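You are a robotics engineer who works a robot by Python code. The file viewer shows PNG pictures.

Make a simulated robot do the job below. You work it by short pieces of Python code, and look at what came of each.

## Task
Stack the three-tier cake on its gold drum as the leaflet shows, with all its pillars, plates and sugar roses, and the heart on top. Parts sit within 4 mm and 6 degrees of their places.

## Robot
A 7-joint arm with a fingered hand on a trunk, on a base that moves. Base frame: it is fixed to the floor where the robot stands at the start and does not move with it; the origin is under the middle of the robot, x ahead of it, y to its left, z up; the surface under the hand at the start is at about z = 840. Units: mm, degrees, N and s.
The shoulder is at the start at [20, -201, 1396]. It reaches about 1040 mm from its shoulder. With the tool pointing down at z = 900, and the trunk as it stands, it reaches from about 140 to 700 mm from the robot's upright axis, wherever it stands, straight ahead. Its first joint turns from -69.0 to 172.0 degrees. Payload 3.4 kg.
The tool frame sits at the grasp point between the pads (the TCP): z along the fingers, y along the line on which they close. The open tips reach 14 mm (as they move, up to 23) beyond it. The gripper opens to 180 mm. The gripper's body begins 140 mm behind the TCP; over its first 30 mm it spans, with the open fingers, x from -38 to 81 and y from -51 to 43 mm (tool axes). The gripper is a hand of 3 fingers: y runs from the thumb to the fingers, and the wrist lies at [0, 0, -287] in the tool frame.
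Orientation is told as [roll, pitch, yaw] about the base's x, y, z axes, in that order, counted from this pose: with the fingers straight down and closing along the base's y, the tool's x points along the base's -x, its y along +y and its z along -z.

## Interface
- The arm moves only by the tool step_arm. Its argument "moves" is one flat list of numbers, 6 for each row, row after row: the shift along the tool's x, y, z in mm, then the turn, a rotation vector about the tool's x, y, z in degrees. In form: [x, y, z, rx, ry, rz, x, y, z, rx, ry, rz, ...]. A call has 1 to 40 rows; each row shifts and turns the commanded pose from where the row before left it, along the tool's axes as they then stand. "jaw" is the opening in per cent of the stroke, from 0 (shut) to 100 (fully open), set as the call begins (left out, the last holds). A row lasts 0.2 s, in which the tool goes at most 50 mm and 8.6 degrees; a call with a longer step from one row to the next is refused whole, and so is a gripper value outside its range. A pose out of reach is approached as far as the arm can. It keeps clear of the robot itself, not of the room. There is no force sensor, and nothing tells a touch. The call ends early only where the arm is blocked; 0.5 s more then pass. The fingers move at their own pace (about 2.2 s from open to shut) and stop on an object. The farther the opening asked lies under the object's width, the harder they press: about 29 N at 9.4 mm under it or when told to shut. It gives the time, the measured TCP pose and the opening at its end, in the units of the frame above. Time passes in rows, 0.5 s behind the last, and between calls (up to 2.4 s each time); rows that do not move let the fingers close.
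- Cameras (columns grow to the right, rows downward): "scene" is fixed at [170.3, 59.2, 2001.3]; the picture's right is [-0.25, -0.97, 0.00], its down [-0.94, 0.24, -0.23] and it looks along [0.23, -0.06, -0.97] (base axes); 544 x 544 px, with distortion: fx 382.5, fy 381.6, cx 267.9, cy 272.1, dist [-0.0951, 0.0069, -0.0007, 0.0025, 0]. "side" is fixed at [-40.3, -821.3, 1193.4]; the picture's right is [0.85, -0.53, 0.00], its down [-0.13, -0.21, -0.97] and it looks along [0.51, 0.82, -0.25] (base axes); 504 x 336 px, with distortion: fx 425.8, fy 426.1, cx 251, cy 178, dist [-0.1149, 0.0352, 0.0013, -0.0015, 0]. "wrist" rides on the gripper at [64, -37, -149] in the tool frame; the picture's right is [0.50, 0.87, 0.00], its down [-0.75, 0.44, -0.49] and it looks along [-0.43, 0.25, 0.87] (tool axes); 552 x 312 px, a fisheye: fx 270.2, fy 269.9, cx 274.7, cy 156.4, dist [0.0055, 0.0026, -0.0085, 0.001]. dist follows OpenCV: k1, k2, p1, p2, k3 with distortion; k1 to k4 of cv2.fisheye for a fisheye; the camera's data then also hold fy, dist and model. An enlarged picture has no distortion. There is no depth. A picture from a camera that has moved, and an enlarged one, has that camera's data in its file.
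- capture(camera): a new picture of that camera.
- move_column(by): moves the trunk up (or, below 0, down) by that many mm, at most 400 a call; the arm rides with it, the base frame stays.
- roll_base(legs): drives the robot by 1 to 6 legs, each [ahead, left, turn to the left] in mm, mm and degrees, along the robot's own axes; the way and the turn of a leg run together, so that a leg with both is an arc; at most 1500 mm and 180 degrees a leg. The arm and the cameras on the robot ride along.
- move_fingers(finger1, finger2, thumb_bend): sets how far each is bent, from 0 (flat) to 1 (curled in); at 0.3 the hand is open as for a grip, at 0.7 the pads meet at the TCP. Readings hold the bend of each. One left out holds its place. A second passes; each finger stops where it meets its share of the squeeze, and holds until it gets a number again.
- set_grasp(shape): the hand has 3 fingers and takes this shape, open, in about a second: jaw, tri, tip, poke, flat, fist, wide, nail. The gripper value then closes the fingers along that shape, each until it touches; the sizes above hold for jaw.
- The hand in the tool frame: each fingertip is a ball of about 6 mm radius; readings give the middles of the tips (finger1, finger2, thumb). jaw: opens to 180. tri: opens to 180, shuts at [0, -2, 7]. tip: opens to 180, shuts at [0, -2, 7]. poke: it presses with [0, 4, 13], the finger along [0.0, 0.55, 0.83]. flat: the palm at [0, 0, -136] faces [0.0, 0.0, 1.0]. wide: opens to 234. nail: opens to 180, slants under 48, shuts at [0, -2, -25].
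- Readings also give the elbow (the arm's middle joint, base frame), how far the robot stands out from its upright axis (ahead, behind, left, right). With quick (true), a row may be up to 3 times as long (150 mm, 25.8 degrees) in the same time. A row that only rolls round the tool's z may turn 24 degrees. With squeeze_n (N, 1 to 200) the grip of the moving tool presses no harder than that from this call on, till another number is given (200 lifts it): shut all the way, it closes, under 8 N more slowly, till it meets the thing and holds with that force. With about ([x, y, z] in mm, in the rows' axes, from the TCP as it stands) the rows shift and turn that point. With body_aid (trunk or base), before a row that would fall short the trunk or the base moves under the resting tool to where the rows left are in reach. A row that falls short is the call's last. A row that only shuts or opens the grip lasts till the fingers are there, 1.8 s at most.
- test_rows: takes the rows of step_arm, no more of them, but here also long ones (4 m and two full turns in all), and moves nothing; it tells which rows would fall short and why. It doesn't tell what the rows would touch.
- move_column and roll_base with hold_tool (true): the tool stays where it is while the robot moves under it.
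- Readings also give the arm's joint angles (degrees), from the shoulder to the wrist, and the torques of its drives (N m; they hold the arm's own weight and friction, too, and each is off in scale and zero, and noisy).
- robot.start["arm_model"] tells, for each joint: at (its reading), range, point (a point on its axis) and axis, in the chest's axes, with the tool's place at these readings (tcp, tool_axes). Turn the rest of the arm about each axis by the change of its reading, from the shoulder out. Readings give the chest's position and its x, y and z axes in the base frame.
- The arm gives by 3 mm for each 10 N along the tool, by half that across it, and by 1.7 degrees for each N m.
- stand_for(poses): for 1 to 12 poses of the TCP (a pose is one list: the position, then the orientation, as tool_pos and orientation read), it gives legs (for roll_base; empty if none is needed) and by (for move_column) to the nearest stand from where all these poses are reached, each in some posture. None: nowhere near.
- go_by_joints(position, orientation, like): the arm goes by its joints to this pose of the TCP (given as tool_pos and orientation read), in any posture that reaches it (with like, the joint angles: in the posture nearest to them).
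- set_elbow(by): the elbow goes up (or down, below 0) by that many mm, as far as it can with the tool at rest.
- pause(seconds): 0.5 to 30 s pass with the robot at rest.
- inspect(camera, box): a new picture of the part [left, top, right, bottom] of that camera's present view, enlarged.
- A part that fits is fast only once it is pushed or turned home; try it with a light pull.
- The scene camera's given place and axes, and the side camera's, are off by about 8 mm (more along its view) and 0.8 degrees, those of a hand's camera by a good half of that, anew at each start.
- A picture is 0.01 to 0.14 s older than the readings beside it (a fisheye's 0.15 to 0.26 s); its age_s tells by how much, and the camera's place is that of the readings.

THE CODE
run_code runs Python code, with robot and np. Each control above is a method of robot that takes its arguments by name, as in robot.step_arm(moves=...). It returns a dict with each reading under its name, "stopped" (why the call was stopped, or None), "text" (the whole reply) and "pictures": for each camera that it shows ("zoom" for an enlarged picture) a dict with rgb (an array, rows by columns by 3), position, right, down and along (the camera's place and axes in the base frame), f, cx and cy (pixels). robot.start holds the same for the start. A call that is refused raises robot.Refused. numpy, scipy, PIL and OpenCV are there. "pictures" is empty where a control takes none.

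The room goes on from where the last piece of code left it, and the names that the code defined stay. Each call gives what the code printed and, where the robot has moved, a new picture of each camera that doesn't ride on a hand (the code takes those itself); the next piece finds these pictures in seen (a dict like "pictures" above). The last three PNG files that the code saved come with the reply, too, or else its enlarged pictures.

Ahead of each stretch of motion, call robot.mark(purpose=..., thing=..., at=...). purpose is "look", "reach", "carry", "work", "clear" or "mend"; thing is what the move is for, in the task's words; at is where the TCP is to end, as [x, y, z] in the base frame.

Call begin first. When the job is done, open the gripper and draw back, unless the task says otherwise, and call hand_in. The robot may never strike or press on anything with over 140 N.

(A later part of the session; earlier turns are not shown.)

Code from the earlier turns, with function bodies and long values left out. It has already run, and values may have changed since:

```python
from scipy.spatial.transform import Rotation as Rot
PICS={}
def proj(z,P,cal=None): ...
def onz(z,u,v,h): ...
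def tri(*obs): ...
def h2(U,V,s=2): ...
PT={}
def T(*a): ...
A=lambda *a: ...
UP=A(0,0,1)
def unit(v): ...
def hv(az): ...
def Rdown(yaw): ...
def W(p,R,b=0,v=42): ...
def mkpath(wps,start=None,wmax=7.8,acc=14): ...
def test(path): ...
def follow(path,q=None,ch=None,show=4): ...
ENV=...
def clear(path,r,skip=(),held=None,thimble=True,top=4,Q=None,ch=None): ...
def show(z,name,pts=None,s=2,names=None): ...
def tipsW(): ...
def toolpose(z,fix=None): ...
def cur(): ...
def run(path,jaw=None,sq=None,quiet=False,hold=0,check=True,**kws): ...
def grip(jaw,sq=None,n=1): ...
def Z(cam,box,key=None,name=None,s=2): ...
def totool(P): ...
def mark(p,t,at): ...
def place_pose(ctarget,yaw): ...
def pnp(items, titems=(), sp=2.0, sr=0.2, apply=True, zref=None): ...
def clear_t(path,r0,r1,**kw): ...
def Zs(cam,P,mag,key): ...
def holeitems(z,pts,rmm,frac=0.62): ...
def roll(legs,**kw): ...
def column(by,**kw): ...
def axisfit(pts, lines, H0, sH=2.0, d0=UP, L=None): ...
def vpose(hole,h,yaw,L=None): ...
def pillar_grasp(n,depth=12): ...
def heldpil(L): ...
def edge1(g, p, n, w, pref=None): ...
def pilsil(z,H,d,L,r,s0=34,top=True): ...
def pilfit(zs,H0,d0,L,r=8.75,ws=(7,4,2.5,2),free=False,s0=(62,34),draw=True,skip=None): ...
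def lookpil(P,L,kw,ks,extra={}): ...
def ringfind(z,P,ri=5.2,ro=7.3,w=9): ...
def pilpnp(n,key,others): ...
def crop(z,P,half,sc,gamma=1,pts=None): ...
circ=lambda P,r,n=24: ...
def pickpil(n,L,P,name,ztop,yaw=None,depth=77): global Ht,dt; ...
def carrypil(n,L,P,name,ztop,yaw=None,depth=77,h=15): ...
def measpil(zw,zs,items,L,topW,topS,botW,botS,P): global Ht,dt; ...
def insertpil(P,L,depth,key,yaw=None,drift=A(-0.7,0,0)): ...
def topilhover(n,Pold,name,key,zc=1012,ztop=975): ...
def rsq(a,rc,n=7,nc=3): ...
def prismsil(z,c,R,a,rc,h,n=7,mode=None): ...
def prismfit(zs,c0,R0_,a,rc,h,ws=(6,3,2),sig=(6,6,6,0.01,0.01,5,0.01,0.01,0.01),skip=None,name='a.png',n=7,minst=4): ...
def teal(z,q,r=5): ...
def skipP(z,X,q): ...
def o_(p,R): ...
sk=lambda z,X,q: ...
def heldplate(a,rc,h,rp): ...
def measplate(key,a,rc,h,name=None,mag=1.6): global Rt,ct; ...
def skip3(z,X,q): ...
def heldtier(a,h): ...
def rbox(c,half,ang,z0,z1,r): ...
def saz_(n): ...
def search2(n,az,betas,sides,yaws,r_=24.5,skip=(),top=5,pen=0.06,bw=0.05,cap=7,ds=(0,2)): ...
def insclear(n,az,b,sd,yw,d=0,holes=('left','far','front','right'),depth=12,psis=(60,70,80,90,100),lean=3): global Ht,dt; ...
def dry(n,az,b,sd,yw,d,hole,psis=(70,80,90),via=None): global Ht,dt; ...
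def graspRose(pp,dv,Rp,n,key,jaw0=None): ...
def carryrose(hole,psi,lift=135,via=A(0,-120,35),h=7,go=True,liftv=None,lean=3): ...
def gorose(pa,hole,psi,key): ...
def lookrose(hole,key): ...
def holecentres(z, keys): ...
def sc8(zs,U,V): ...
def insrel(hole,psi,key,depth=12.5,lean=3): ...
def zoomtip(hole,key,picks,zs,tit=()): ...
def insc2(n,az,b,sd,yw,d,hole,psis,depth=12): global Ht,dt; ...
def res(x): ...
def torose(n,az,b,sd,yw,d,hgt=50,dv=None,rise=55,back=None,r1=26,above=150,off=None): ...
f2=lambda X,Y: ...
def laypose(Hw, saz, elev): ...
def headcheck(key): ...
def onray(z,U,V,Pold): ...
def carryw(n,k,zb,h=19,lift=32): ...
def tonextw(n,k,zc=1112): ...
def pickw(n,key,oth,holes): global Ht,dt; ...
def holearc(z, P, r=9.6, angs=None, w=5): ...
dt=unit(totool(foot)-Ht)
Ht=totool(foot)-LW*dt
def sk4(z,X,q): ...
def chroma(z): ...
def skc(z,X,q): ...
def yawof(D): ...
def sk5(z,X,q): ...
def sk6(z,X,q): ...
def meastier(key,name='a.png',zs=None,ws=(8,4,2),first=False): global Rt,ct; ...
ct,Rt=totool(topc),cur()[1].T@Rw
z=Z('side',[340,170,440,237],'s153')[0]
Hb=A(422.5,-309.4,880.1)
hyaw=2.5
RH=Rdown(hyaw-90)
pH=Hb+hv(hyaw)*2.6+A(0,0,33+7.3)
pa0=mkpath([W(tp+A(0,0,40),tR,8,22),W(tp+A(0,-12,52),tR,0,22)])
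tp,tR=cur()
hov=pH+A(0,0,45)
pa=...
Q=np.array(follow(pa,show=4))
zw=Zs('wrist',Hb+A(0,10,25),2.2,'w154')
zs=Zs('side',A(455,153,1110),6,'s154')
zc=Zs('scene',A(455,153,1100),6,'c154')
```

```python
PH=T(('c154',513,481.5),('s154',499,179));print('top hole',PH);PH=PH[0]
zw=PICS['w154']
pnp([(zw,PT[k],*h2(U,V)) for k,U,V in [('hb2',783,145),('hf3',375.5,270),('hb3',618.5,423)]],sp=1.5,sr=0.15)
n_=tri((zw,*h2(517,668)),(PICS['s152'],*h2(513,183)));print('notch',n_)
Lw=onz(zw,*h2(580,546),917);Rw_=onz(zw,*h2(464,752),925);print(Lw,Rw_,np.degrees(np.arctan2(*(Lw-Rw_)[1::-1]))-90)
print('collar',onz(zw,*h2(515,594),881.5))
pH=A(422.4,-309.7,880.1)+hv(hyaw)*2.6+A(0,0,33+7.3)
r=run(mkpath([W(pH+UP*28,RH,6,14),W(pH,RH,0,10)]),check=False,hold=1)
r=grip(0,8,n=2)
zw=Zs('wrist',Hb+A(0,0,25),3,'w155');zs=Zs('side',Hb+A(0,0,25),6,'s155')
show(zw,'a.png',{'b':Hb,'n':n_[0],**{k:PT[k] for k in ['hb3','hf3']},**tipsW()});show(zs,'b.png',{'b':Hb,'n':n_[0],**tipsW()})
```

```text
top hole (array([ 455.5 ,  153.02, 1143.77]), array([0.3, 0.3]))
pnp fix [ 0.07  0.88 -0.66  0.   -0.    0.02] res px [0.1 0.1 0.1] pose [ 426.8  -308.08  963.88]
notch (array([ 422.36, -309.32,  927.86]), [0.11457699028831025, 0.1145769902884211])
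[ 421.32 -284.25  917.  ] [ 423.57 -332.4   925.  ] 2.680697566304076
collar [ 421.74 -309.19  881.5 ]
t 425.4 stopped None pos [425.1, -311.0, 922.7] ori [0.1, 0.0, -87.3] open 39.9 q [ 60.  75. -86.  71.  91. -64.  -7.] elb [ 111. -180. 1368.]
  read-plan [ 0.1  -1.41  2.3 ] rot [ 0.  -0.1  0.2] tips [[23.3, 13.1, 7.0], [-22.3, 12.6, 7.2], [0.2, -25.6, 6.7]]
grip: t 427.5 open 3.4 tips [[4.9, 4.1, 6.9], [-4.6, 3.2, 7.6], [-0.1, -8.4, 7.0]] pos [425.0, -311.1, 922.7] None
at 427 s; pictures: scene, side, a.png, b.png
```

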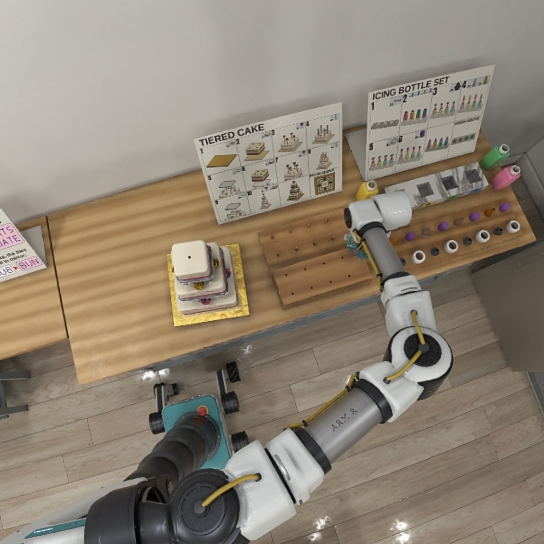

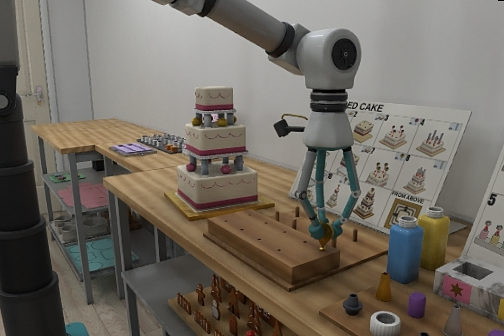

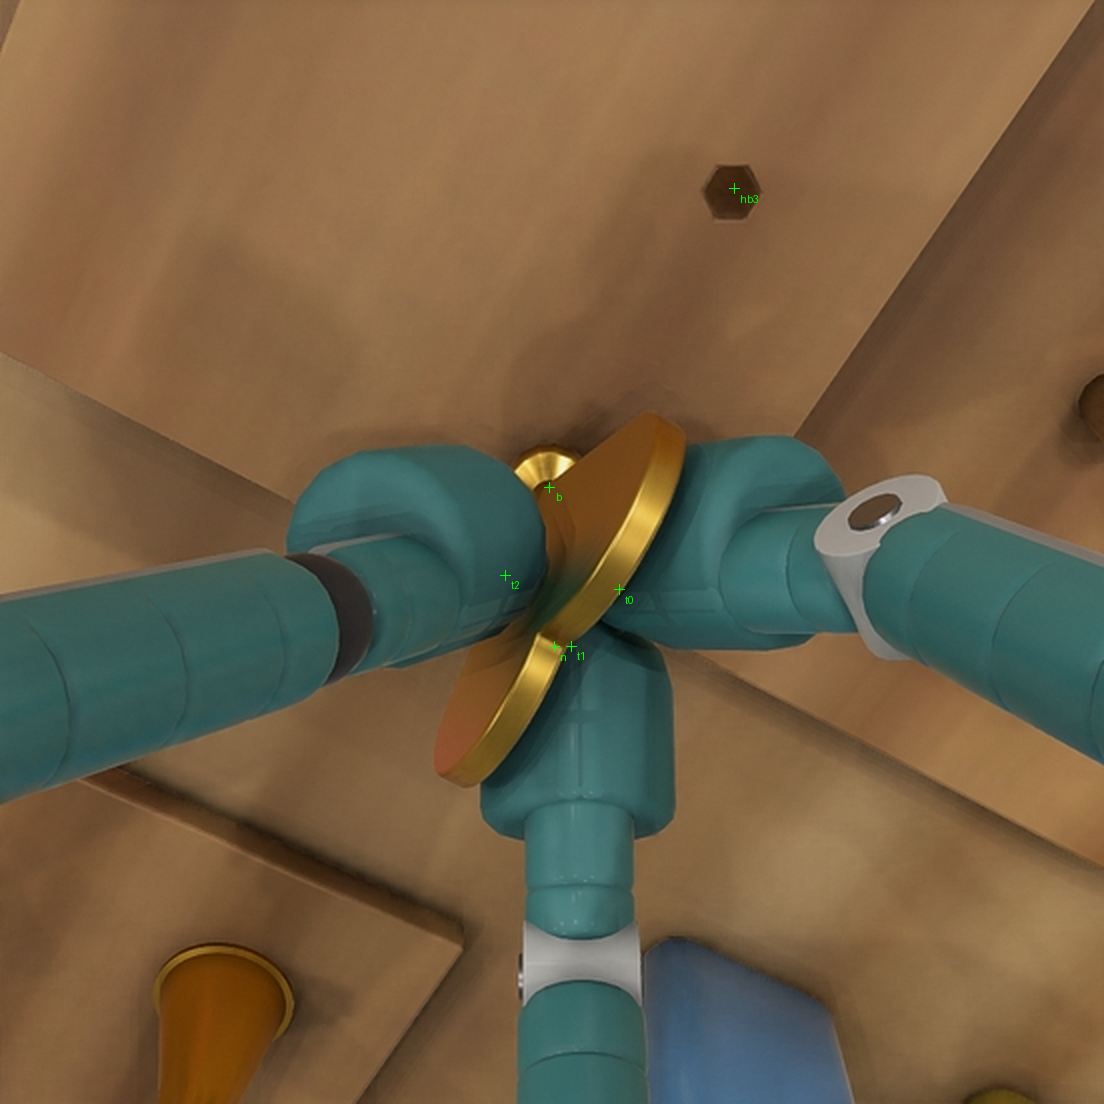

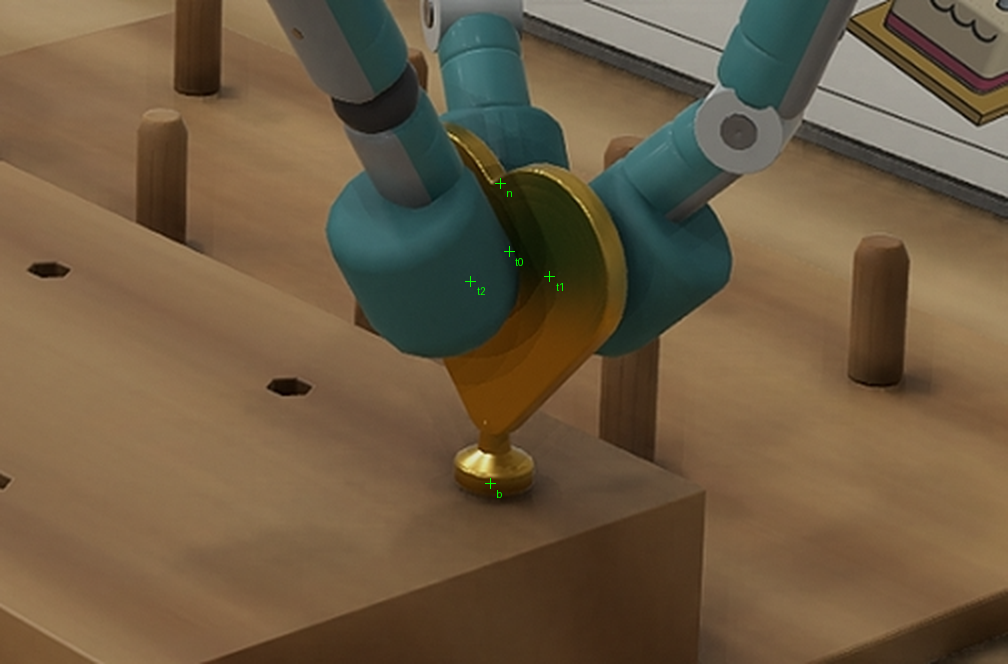

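```python
ENV.pop('heart',None)
tp,tR=cur()
mark('carry','heart',PH+A(2.6,0,42))
r=run(mkpath([W(tp+A(0,0,48),tR,0,10)]),check=False,hold=3)
tp,tR=cur()
zw=Zs('wrist',Hb+A(0,0,55),2.6,'w156');zs=Zs('side',Hb+A(0,0,52),5,'s156');zc=Zs('scene',Hb+A(0,0,52),6,'c156')
pts={'b':Hb+UP*48,'n':n_[0]+UP*48,'tip':Hb+UP*18}
show(zw,'a.png',{**pts,**{k:PT[k] for k in ['hb3','hf3']},'h':Hb});show(zs,'b.png',pts)
```

```text
t 429.2 stopped None pos [424.9, -309.2, 969.5] ori [0.1, 0.0, -87.3] open 4.5 q [ 63.  78. -83.  75.  89. -70.  -5.] elb [  95. -185. 1382.]
  read-plan [0.06 0.65 0.37] rot [-0.01 -0.07  0.13] tips [[5.1, 3.4, 6.1], [-3.4, 3.1, 7.0], [-0.5, -9.5, 6.2]]
at 429 s; pictures: scene, side, a.png, b.png
```

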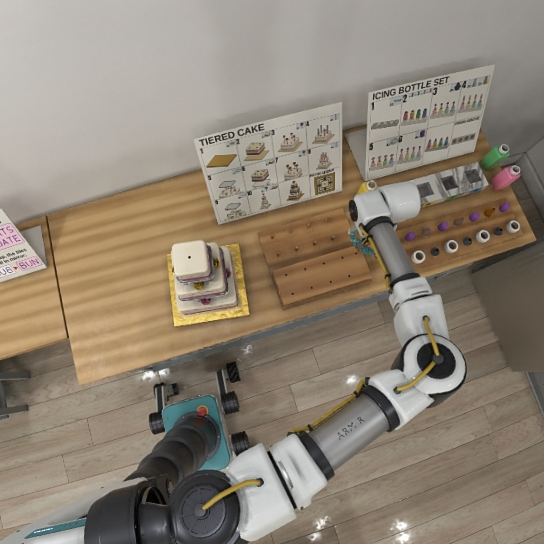

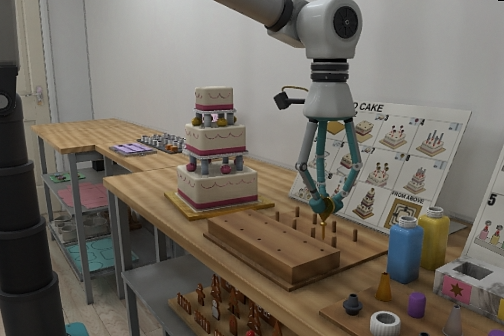

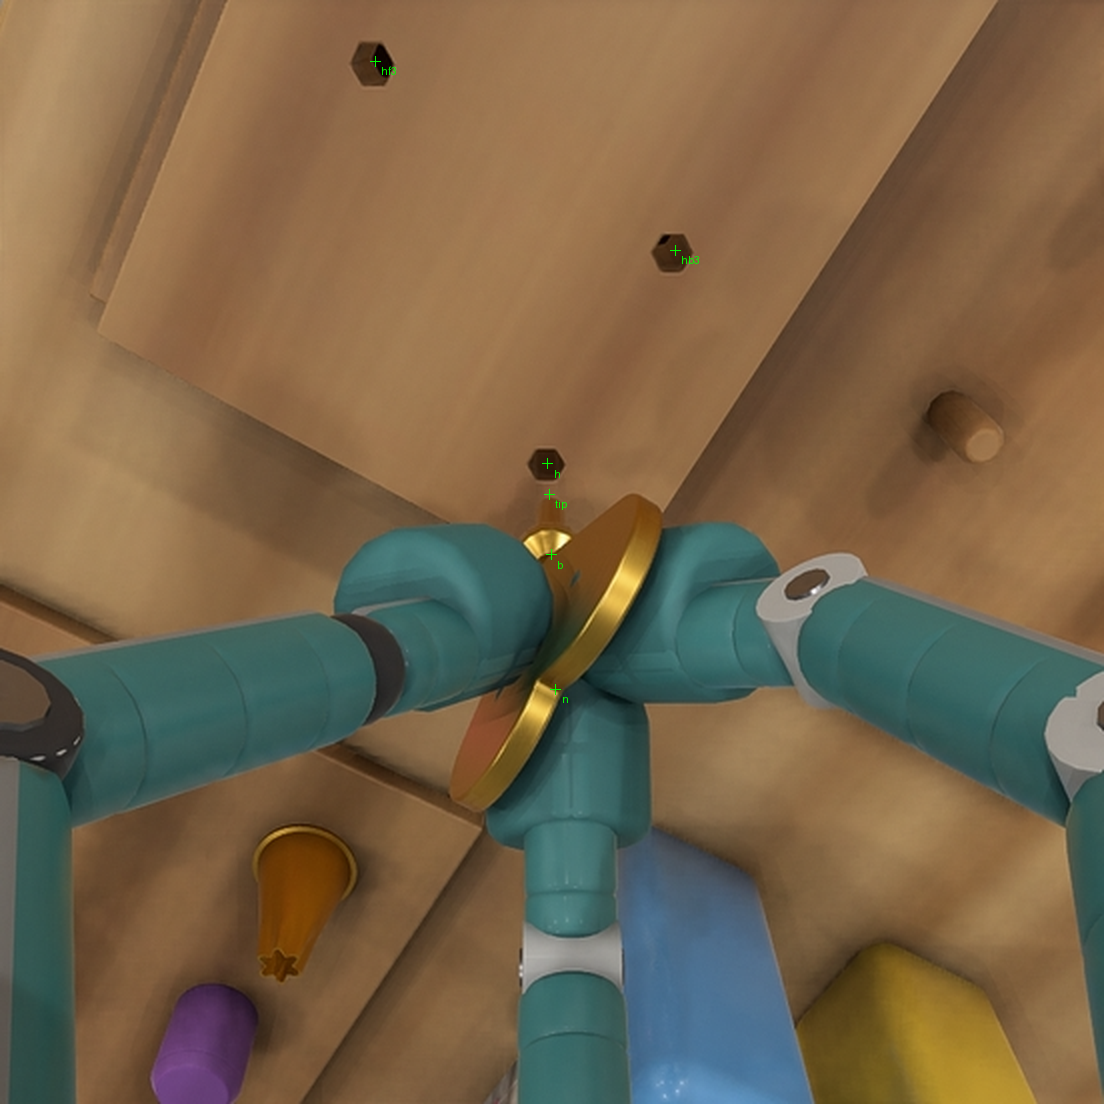

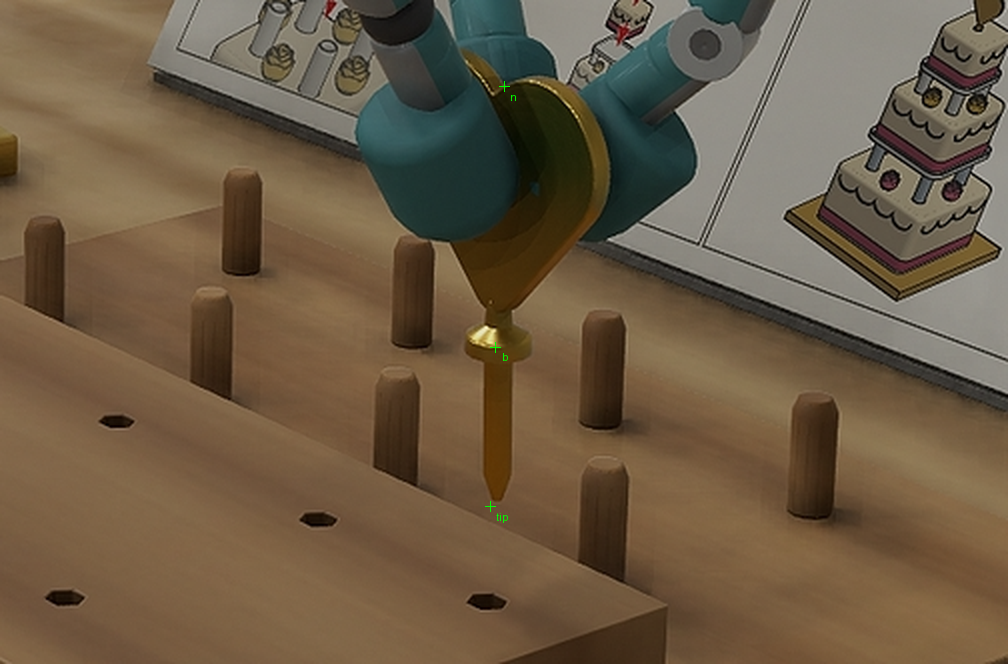

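```python
zw=PICS['w156'];zs=PICS['s156']
pnp([(zw,PT['hf3'],*h2(372,64)),(zw,PT['hb3'],*h2(672.5,253)),(zw,A(422.4,-309.2,880.1),*h2(546,464.5))],sp=1.5,sr=0.15)
tipw=tri((zw,*h2(552,499)),(zs,*h2(497,499)));nw=tri((zw,*h2(547,685)),(zs,*h2(500,91)));print(tipw,nw,np.linalg.norm(tipw[0]-nw[0]))
Lw=onz(zw,*h2(648,497),nw[0][2]-11);Rw_=onz(zw,*h2(464,809),nw[0][2]-3);hy=np.degrees(np.arctan2(*(Lw-Rw_)[1::-1]))-90;print('yaw',hy)
LH=float(np.linalg.norm(tipw[0]-nw[0]))
def setheart(tip,notch,yaw):
    global ct,Rt,Ht,dt
    zu=unit(notch-tip);xu=unit(hv(yaw)-zu*(hv(yaw)@zu));Rw=np.array([xu,np.cross(zu,xu),zu]).T
    ct,Rt=totool(tip),cur()[1].T@Rw;Ht=totool(notch);dt=unit(ct-Ht);print('tip in hand',ct,'tilt',np.degrees(zu[:2]))
setheart(tipw[0],nw[0],hy)
tp,tR=cur();p1,R1=place_pose(PH+UP*8,-5.85)
pa=mkpath([W(A(tp[0],tp[1]+40,p1[2]-40),tR,110,36),W(p1+A(0,-70,24),R1,40,38),W(p1+UP*16,R1,10,20),W(p1,R1,0,8)])
Q=np.array(follow(pa,show=4));held=[(ct+Rt@(UP*s),3) for s in (3,15,28)]
print(len(pa),clear(pa[1:],8,held=held,thimble=False,Q=Q[1:]),test(pa))
print([round(float(ENV['topT']((p+R@ct)[None])[0])) for p,R in pa])
```

```text
pnp fix [ 0.17  0.57 -0.11 -0.   -0.01 -0.04] res px [0.3 0.1 0.2] pose [ 424.78 -309.45  968.87]
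(array([ 423.71, -309.22,  899.1 ]), [0.3558371769870481, 0.3558371769874173]) (array([ 421.49, -309.11,  975.19]), [0.09096165850947169, 0.09096165850946131]) 76.12347506824416
yaw 2.4399338320099844
tip in hand [ 0.26 -1.15 69.78] tilt [-1.67  0.08]
0 [ 425. -309.  969.] [ 63.  77. -83.  73.  90. -70.  -7.] elb [ 100. -185. 1379.] 
4 [ 425. -289. 1078.] [ 71.  83. -78.  84.  89. -83.  -2.] elb [  71. -195. 1409.] 
8 [ 431. -205. 1188.] [ 80.  84. -72.  98.  90. -98.  13.] elb [  67. -196. 1425.] 
12 [ 445.  -60. 1220.] [  85.   77.  -72.  112.   95. -103.   39.] elb [ 111. -185. 1428.] 
16 [ 458.   81. 1243.] [  92.   64.  -75.  118.  100. -104.   61.] elb [ 190. -149. 1442.] 
20 [ 459.  152. 1229.] [  95.   57.  -82.  121.  101. -100.   70.] elb [ 227. -123. 1454.] 
21 [ 459.  152. 1221.] [ 95.  58. -83. 121. 100. -99.  70.] elb [ 226. -124. 1454.] 
22 [(7.6, 'topT', 'held', 20), (32.4, 'block', 'held', 0), (63.6, 'plateS', 'held', 20), (65.1, 'tray', 'held', 0)] every row is in reach
[459, 452, 438, 422, 408, 394, 375, 350, 318, 283, 246, 209, 173, 137, 102, 69, 44, 30, 26, 24, 15, 8]
at 429 s; pictures: scene, side
```

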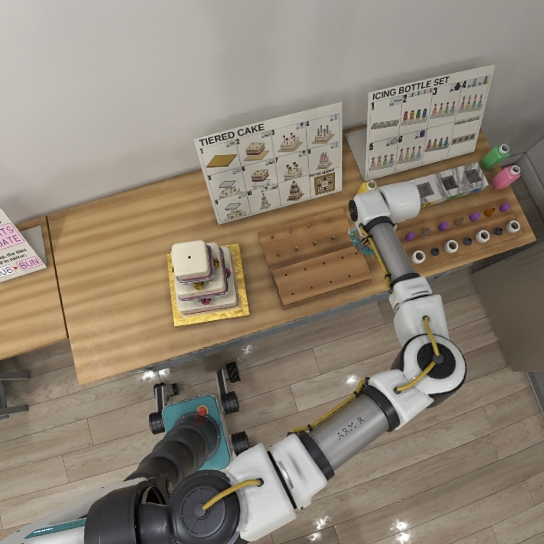

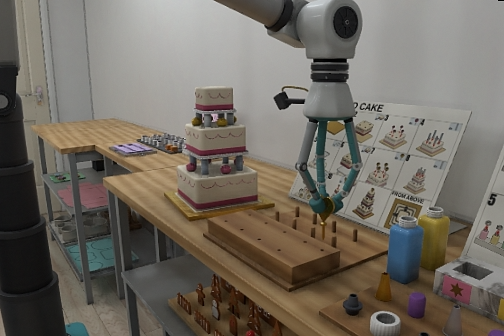

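```python
mark('carry','heart',place_pose(PH-UP*28,-5.85)[0])
r=run(pa,hold=3)
tp,tR=cur()
zw=Zs('wrist',PH+A(0,0,22),3,'w157');zs=Zs('side',PH+A(0,0,40),6,'s157')
tp,tR=cur();pts={'tip':tp+tR@ct,'n':tp+tR@Ht,'h':PH};show(zw,'a.png',pts);show(zs,'b.png',pts)
```

```text
t 434.3 stopped None pos [459.7, 152.9, 1222.3] ori [-1.8, 0.3, -95.6] open 3.9 q [  90.   56.  -75.  121.   99. -103.   72.] elb [ 234. -118. 1436.]
  read-plan [1.18 0.65 0.81] rot [0.15 0.19 0.14] tips [[5.3, 2.8, 7.5], [-3.4, 3.1, 7.0], [-0.5, -9.5, 6.2]]
at 434 s; pictures: scene, side, a.png, b.png
```

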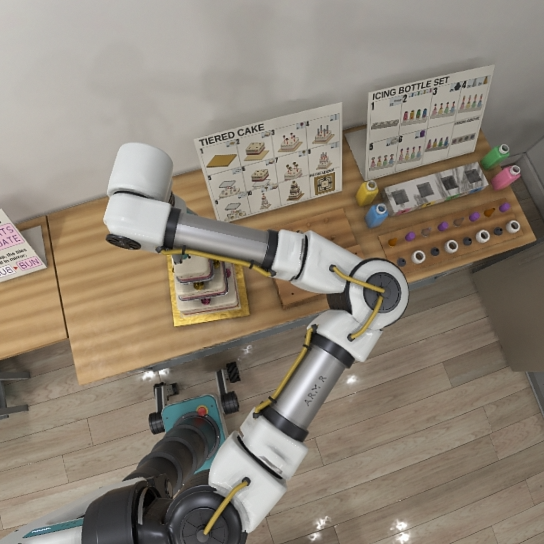

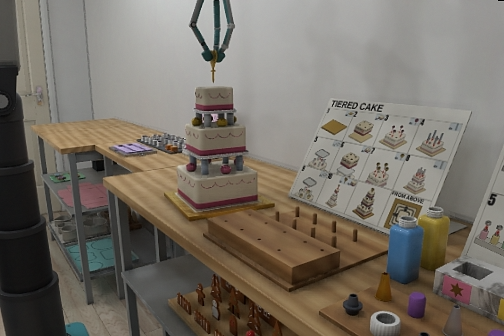

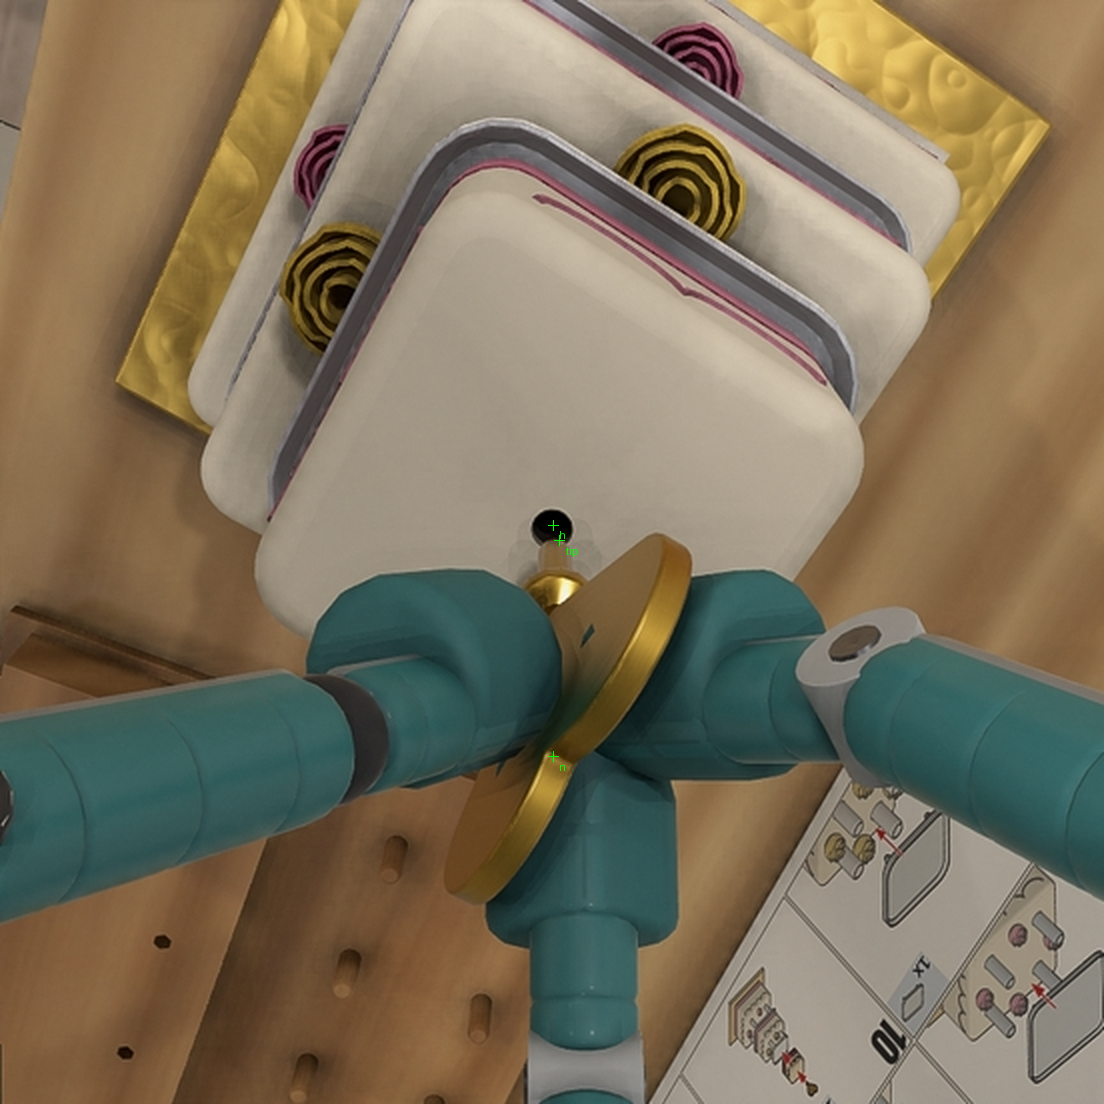

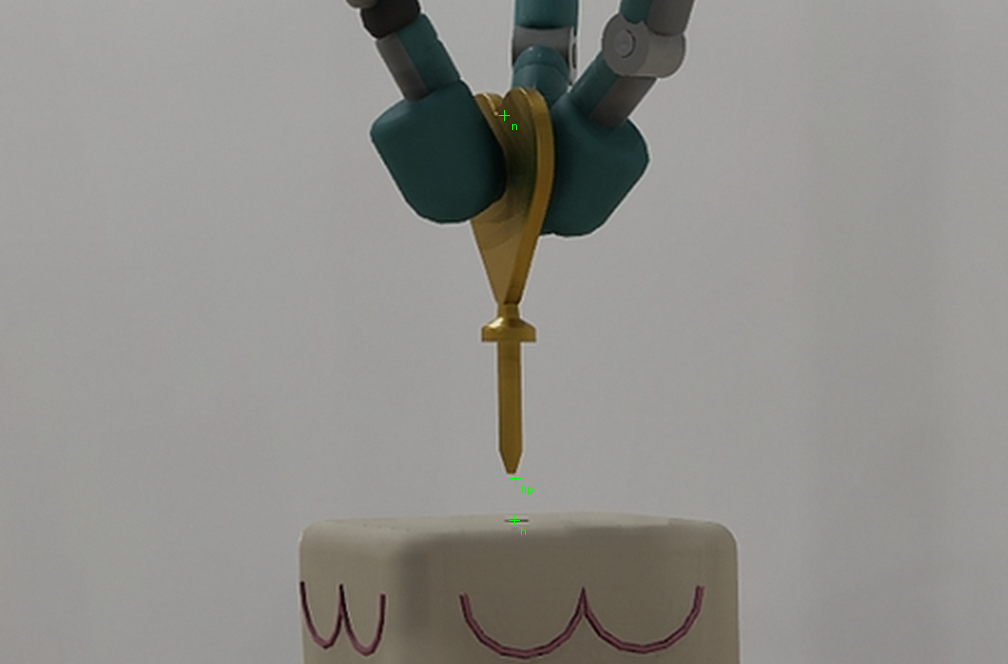

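```python
zw=PICS['w157'];zs=PICS['s157']
pnp([(zw,PH,*h2(552,528))]*2+[(zw,PT['dFR'],*h2(116,381)),(zw,PT['dBL'],*h2(1050,123))]+holeitems(zw,[PT['hb0'],PT['hb1']],3.5),[(zs,Ht,*h2(503,111))],sp=1.5,sr=0.2)
z=Zs('wrist',PH+A(0,0,8),6,'w158');tp,tR=cur()
im=crop(z,PH+A(0,0,8),70,7,gamma=0.8);im.save('a.png');c=proj(z,PH+A(0,0,8));print(c,proj(z,PH),proj(z,tp+tR@ct))
im=crop(zs,PH+A(0,0,14),60,8);im.save('b.png');print(proj(zs,PH+A(0,0,14)),proj(zs,PH))
```

```text
pnp fix [-0.17  0.7   0.75 -0.03 -0.1  -0.16] res px [0.2 0.2 0.2 1.1 4.2 0.8 0.6] pose [ 459.41  153.43 1223.15]
[275.96 279.57] [276.66 263.29] [284.84 277.44]
[255.73 227.29] [256.76 260.06]
at 434 s; pictures: a.png, b.png
```

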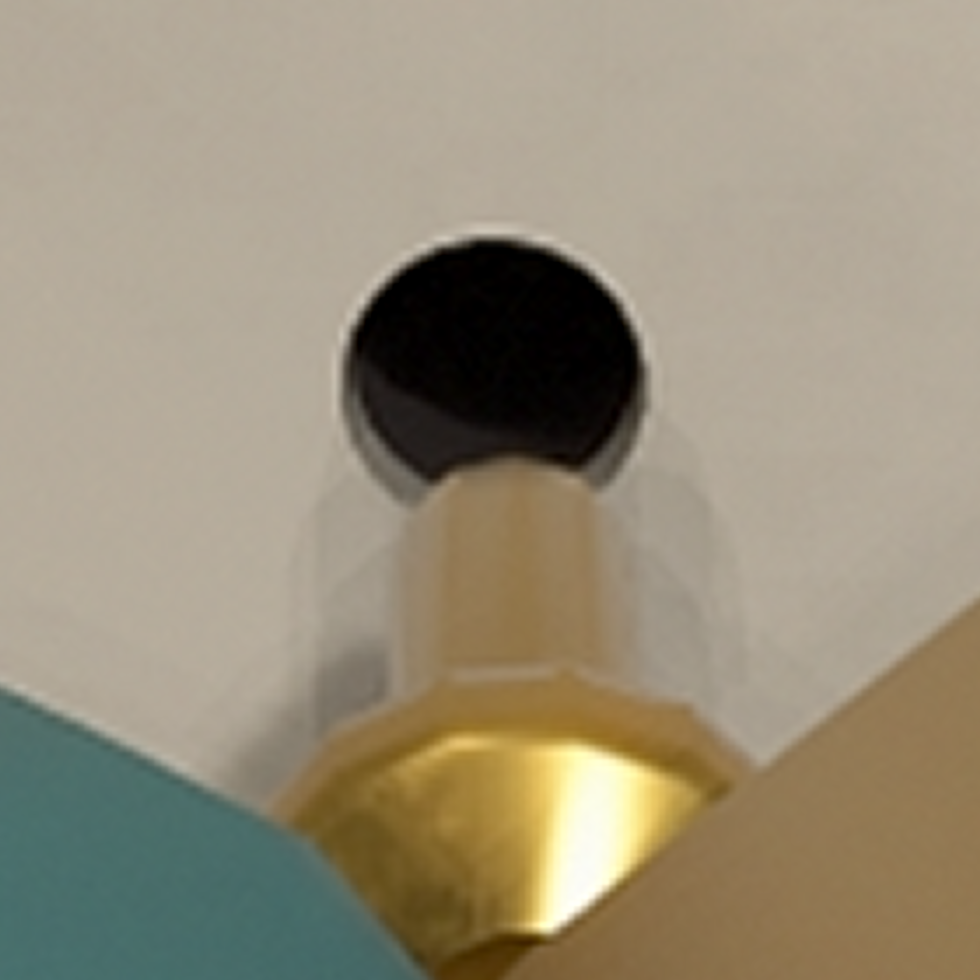

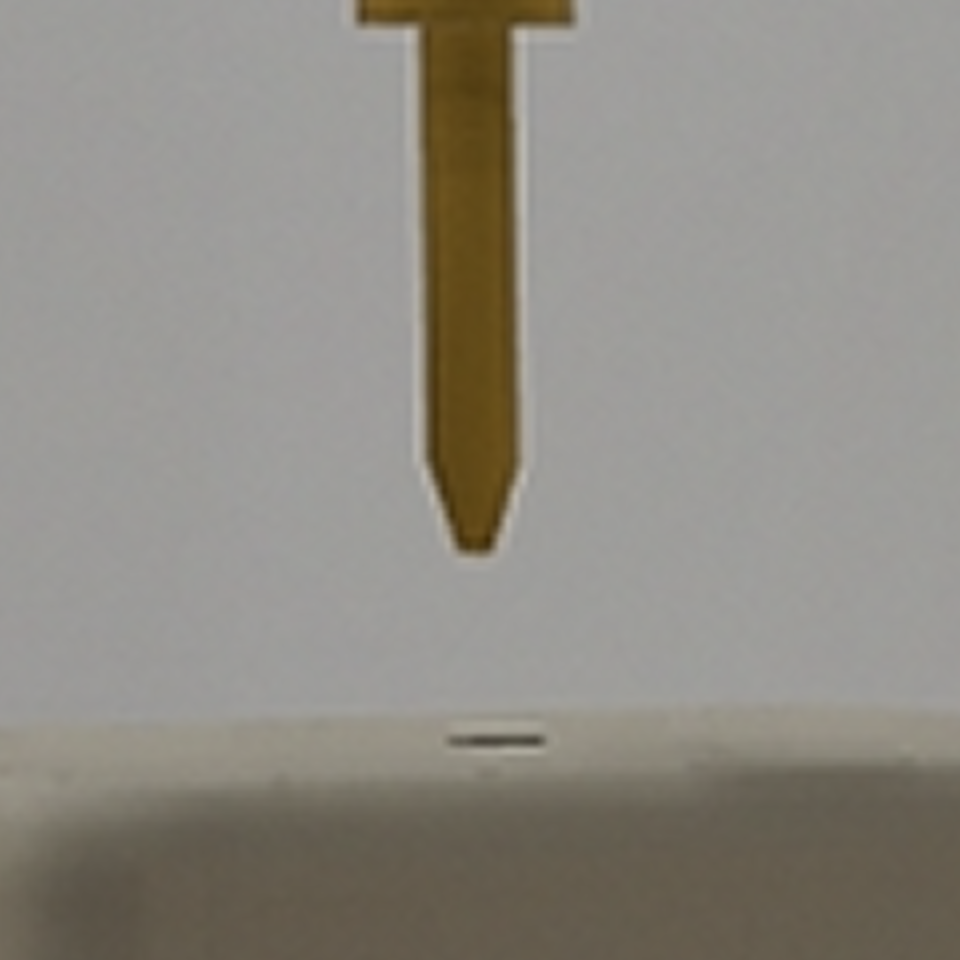

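```python
cw=proj(z,PH+A(0,0,8));cs=proj(zs,PH+A(0,0,14))
fw=lambda U,V:(cw[0]-70+U/7,cw[1]-70+V/7);fs=lambda U,V:(cs[0]-60+U/8,cs[1]-60+V/8)
hole=tri((z,*fw(495,382)),(zs,*fs(496,741)));sh_=tri((z,*fw(513,569)),(zs,*fs(473.5,461)));tip_=tri((z,*fw(512,503)),(zs,*fs(476,553)))
nw=tri((zw,*h2(559,760)),(zs,*h2(503,111)))
print(hole,sh_,tip_,nw,sep='\n');print('tip-hole',tip_[0]-hole[0],'shoulder-hole',sh_[0]-hole[0],'notch-hole',nw[0]-hole[0])
Lw=onz(zw,*h2(676,537),nw[0][2]-11);Rw_=onz(zw,*h2(460,901),nw[0][2]-3);hy=np.degrees(np.arctan2(*(Lw-Rw_)[1::-1]))-90;print('yaw',hy)
```

```text
(array([ 455.7 ,  152.83, 1143.79]), [0.16088629130368937, 0.16088629130364746])
(array([ 455.68,  153.85, 1158.79]), [0.11301531220720708, 0.11301531220702754])
(array([ 455.63,  153.69, 1153.9 ]), [0.16670486496822295, 0.1667048649681637])
(array([ 456.87,  154.38, 1229.91]), [0.21597297815274488, 0.21597297815255415])
tip-hole [-0.07  0.86 10.11] shoulder-hole [-0.02  1.02 15.  ] notch-hole [ 1.17  1.56 86.12]
yaw -5.748014817859811
at 434 s; pictures: none, as the robot has not moved
```

```python
setheart(tip_[0],nw[0],hy);PHh=hole[0]
p1,R1=place_pose(PHh+UP*4,-5.85);p2,R2=place_pose(PHh-UP*9,-5.85)
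mark('work','heart',place_pose(PHh-UP*28,-5.85)[0])
r=run(mkpath([W(p1,R1,1,2.5),W(p2,R2,0,3.5)]),check=False,hold=1)
zs=Zs('side',PH+A(0,0,40),6,'s159');zw=Zs('wrist',PH+A(0,0,15),4,'w159')
tp,tR=cur();pts={'collar':tp+tR@(ct+Rt@(UP*28)),'n':tp+tR@Ht,'h':PH};show(zw,'a.png',pts);show(zs,'b.png',pts)
```

```text
tip in hand [-0.5  -1.82 69.32] tilt [0.93 0.52]
t 436.5 stopped None pos [456.9, 150.0, 1203.6] ori [-1.1, 0.9, -96.1] open 4.3 q [  87.   58.  -76.  123.   96. -100.   72.] elb [ 224. -126. 1425.]
  read-plan [-1.45 -1.94 -0.49] rot [ 0.01  0.35 -0.28] tips [[5.3, 2.8, 7.5], [-3.4, 3.1, 7.0], [-0.5, -9.5, 6.2]]
at 437 s; pictures: scene, side, a.png, b.png
```

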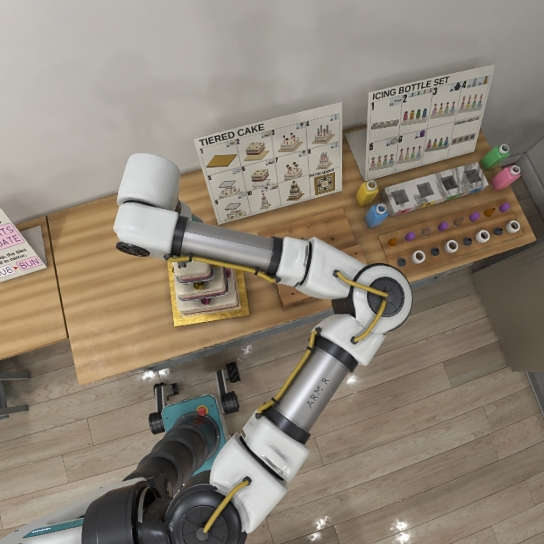

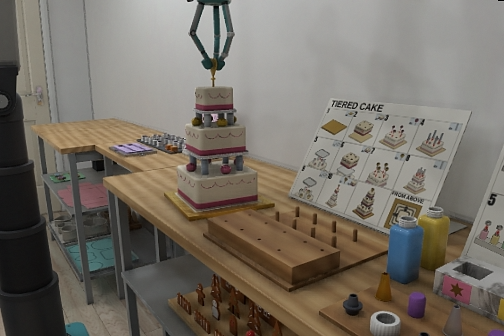

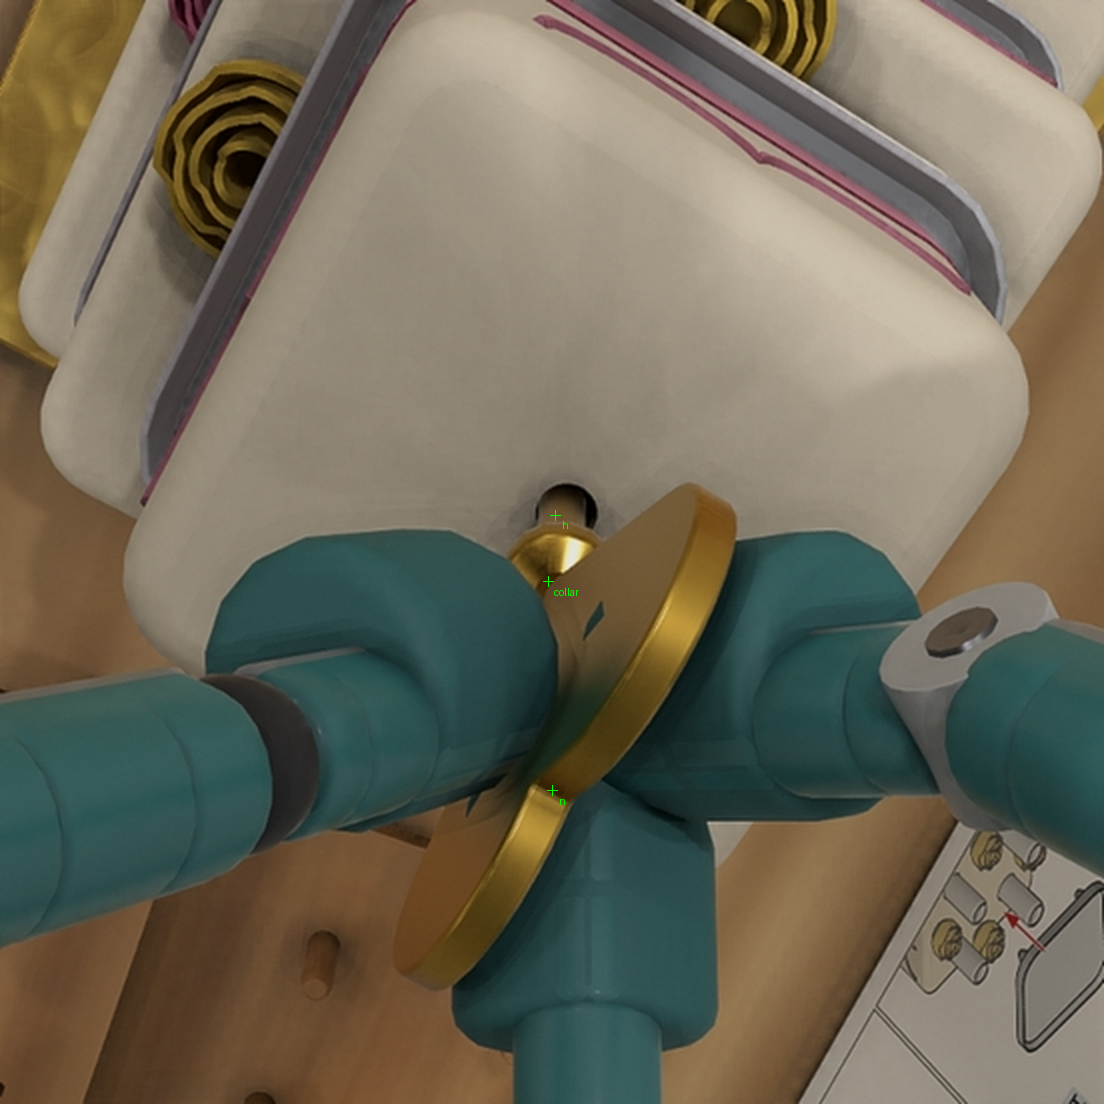

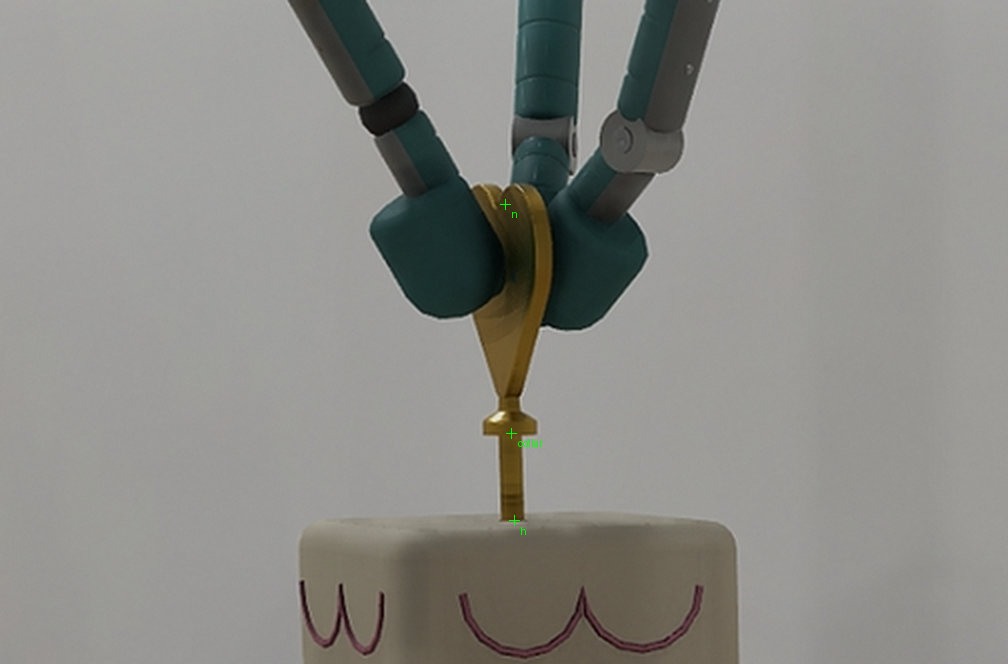

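```python
tp,tR=cur();sh=A(0.9,0.2,0)
r=run(mkpath([W(tp+sh-UP*4,tR,1,3),W(tp+sh-UP*18.6,tR,0,3.5)]),check=False,hold=1)
zs=Zs('side',PH+A(0,0,40),6,'s160');zw=Zs('wrist',PH+A(0,0,15),4,'w160')
show(zw,'a.png',{'h':PH});show(zs,'b.png')
```

```text
t 438.5 stopped None pos [458.8, 149.7, 1184.8] ori [-1.1, 0.9, -96.1] open 4.8 q [ 85.  58. -77. 123.  94. -99.  72.] elb [ 223. -123. 1419.]
  read-plan [ 0.06 -1.55 -0.34] rot [ 0.05  0.11 -0.09] tips [[4.1, 3.3, 6.9], [-3.8, 2.1, 6.0], [-0.5, -9.5, 6.2]]
at 439 s; pictures: scene, side, a.png, b.png
```

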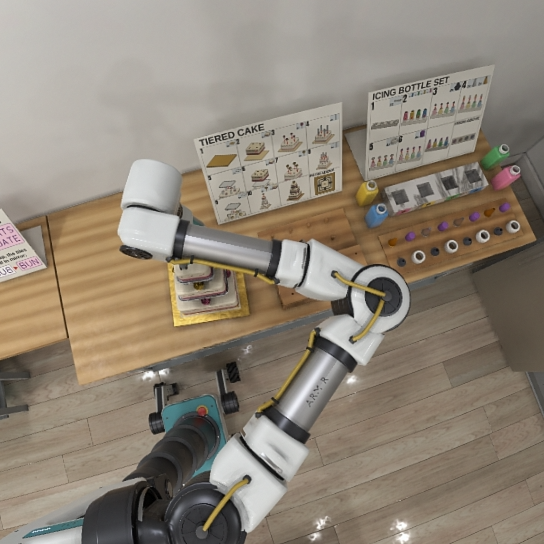

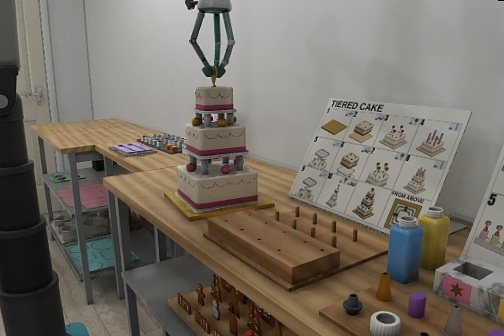

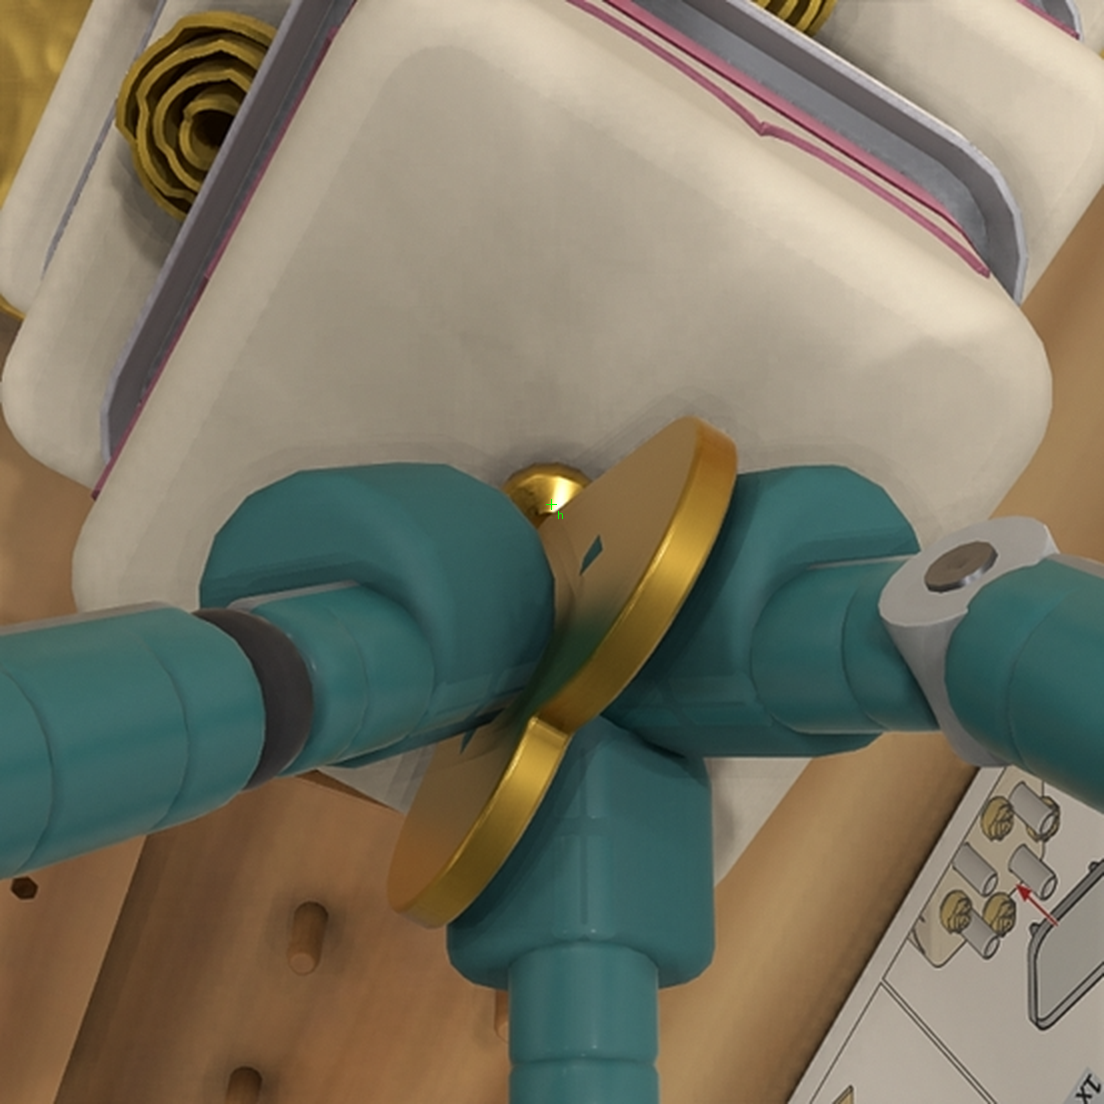

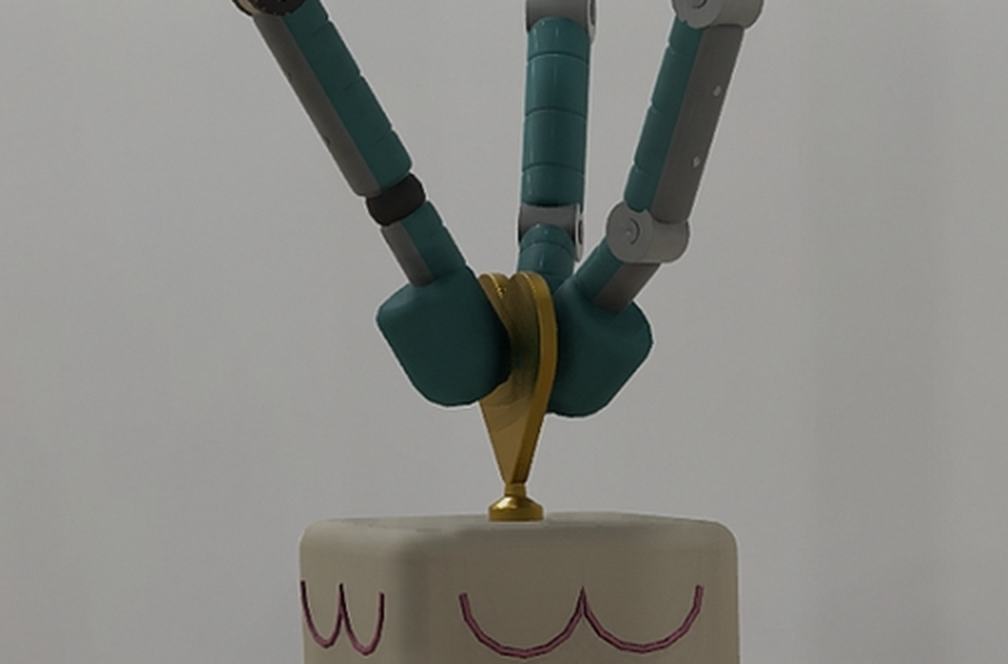

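```python
tp,tR=cur()
end=A(370,-90,1215)
mark('clear','heart',end)
grip(56/2.34)
zw=Zs('wrist',PH+A(0,0,25),3,'w161');show(zw,'c.png',{'h':PH})
ENV['heartT']=rbox(A(455.6,152.9,0),(3,26),-5.85,1144,1198,2)
pa=mkpath([W(tp+A(0,0,46),tR,14,16),W(A(430,60,tp[2]+48),tR,60,36),W(end,tR,0,36)])
cl=clear(pa,33,thimble=False,top=3);print(cl)
if cl[0][0]>5:
    r=run(pa,hold=2)
    zs=Zs('side',A(455,153,1030),2.6,'s162');show(zs,'a.png');zc=Zs('scene',A(455,153,1040),6,'c162');show(zc,'b.png')
```

```text
grip: t 440.1 open 55.8 tips [[30.0, 17.1, 7.0], [-28.8, 16.8, 6.5], [0.0, -33.9, 6.3]] pos [459.3, 149.7, 1184.5] None
[(10.6, 'heartT', 'f0_0', 0), (26.4, 'topT', 'f1_0', 0), (82.4, 'plateS', 'f1_0', 0)]
t 442.9 stopped None pos [371.4, -92.3, 1215.1] ori [-1.1, 1.0, -96.1] open 55.9 q [  83.   90.  -70.  122.   98. -101.   40.] elb [  31. -200. 1436.]
  read-plan [ 1.4 -2.3  0.1] rot [ 0.14  0.03 -0.07] tips [[30.0, 17.1, 7.0], [-28.8, 16.8, 6.5], [0.0, -33.9, 6.3]]
at 443 s; pictures: scene, side, c.png, a.png, b.png
```

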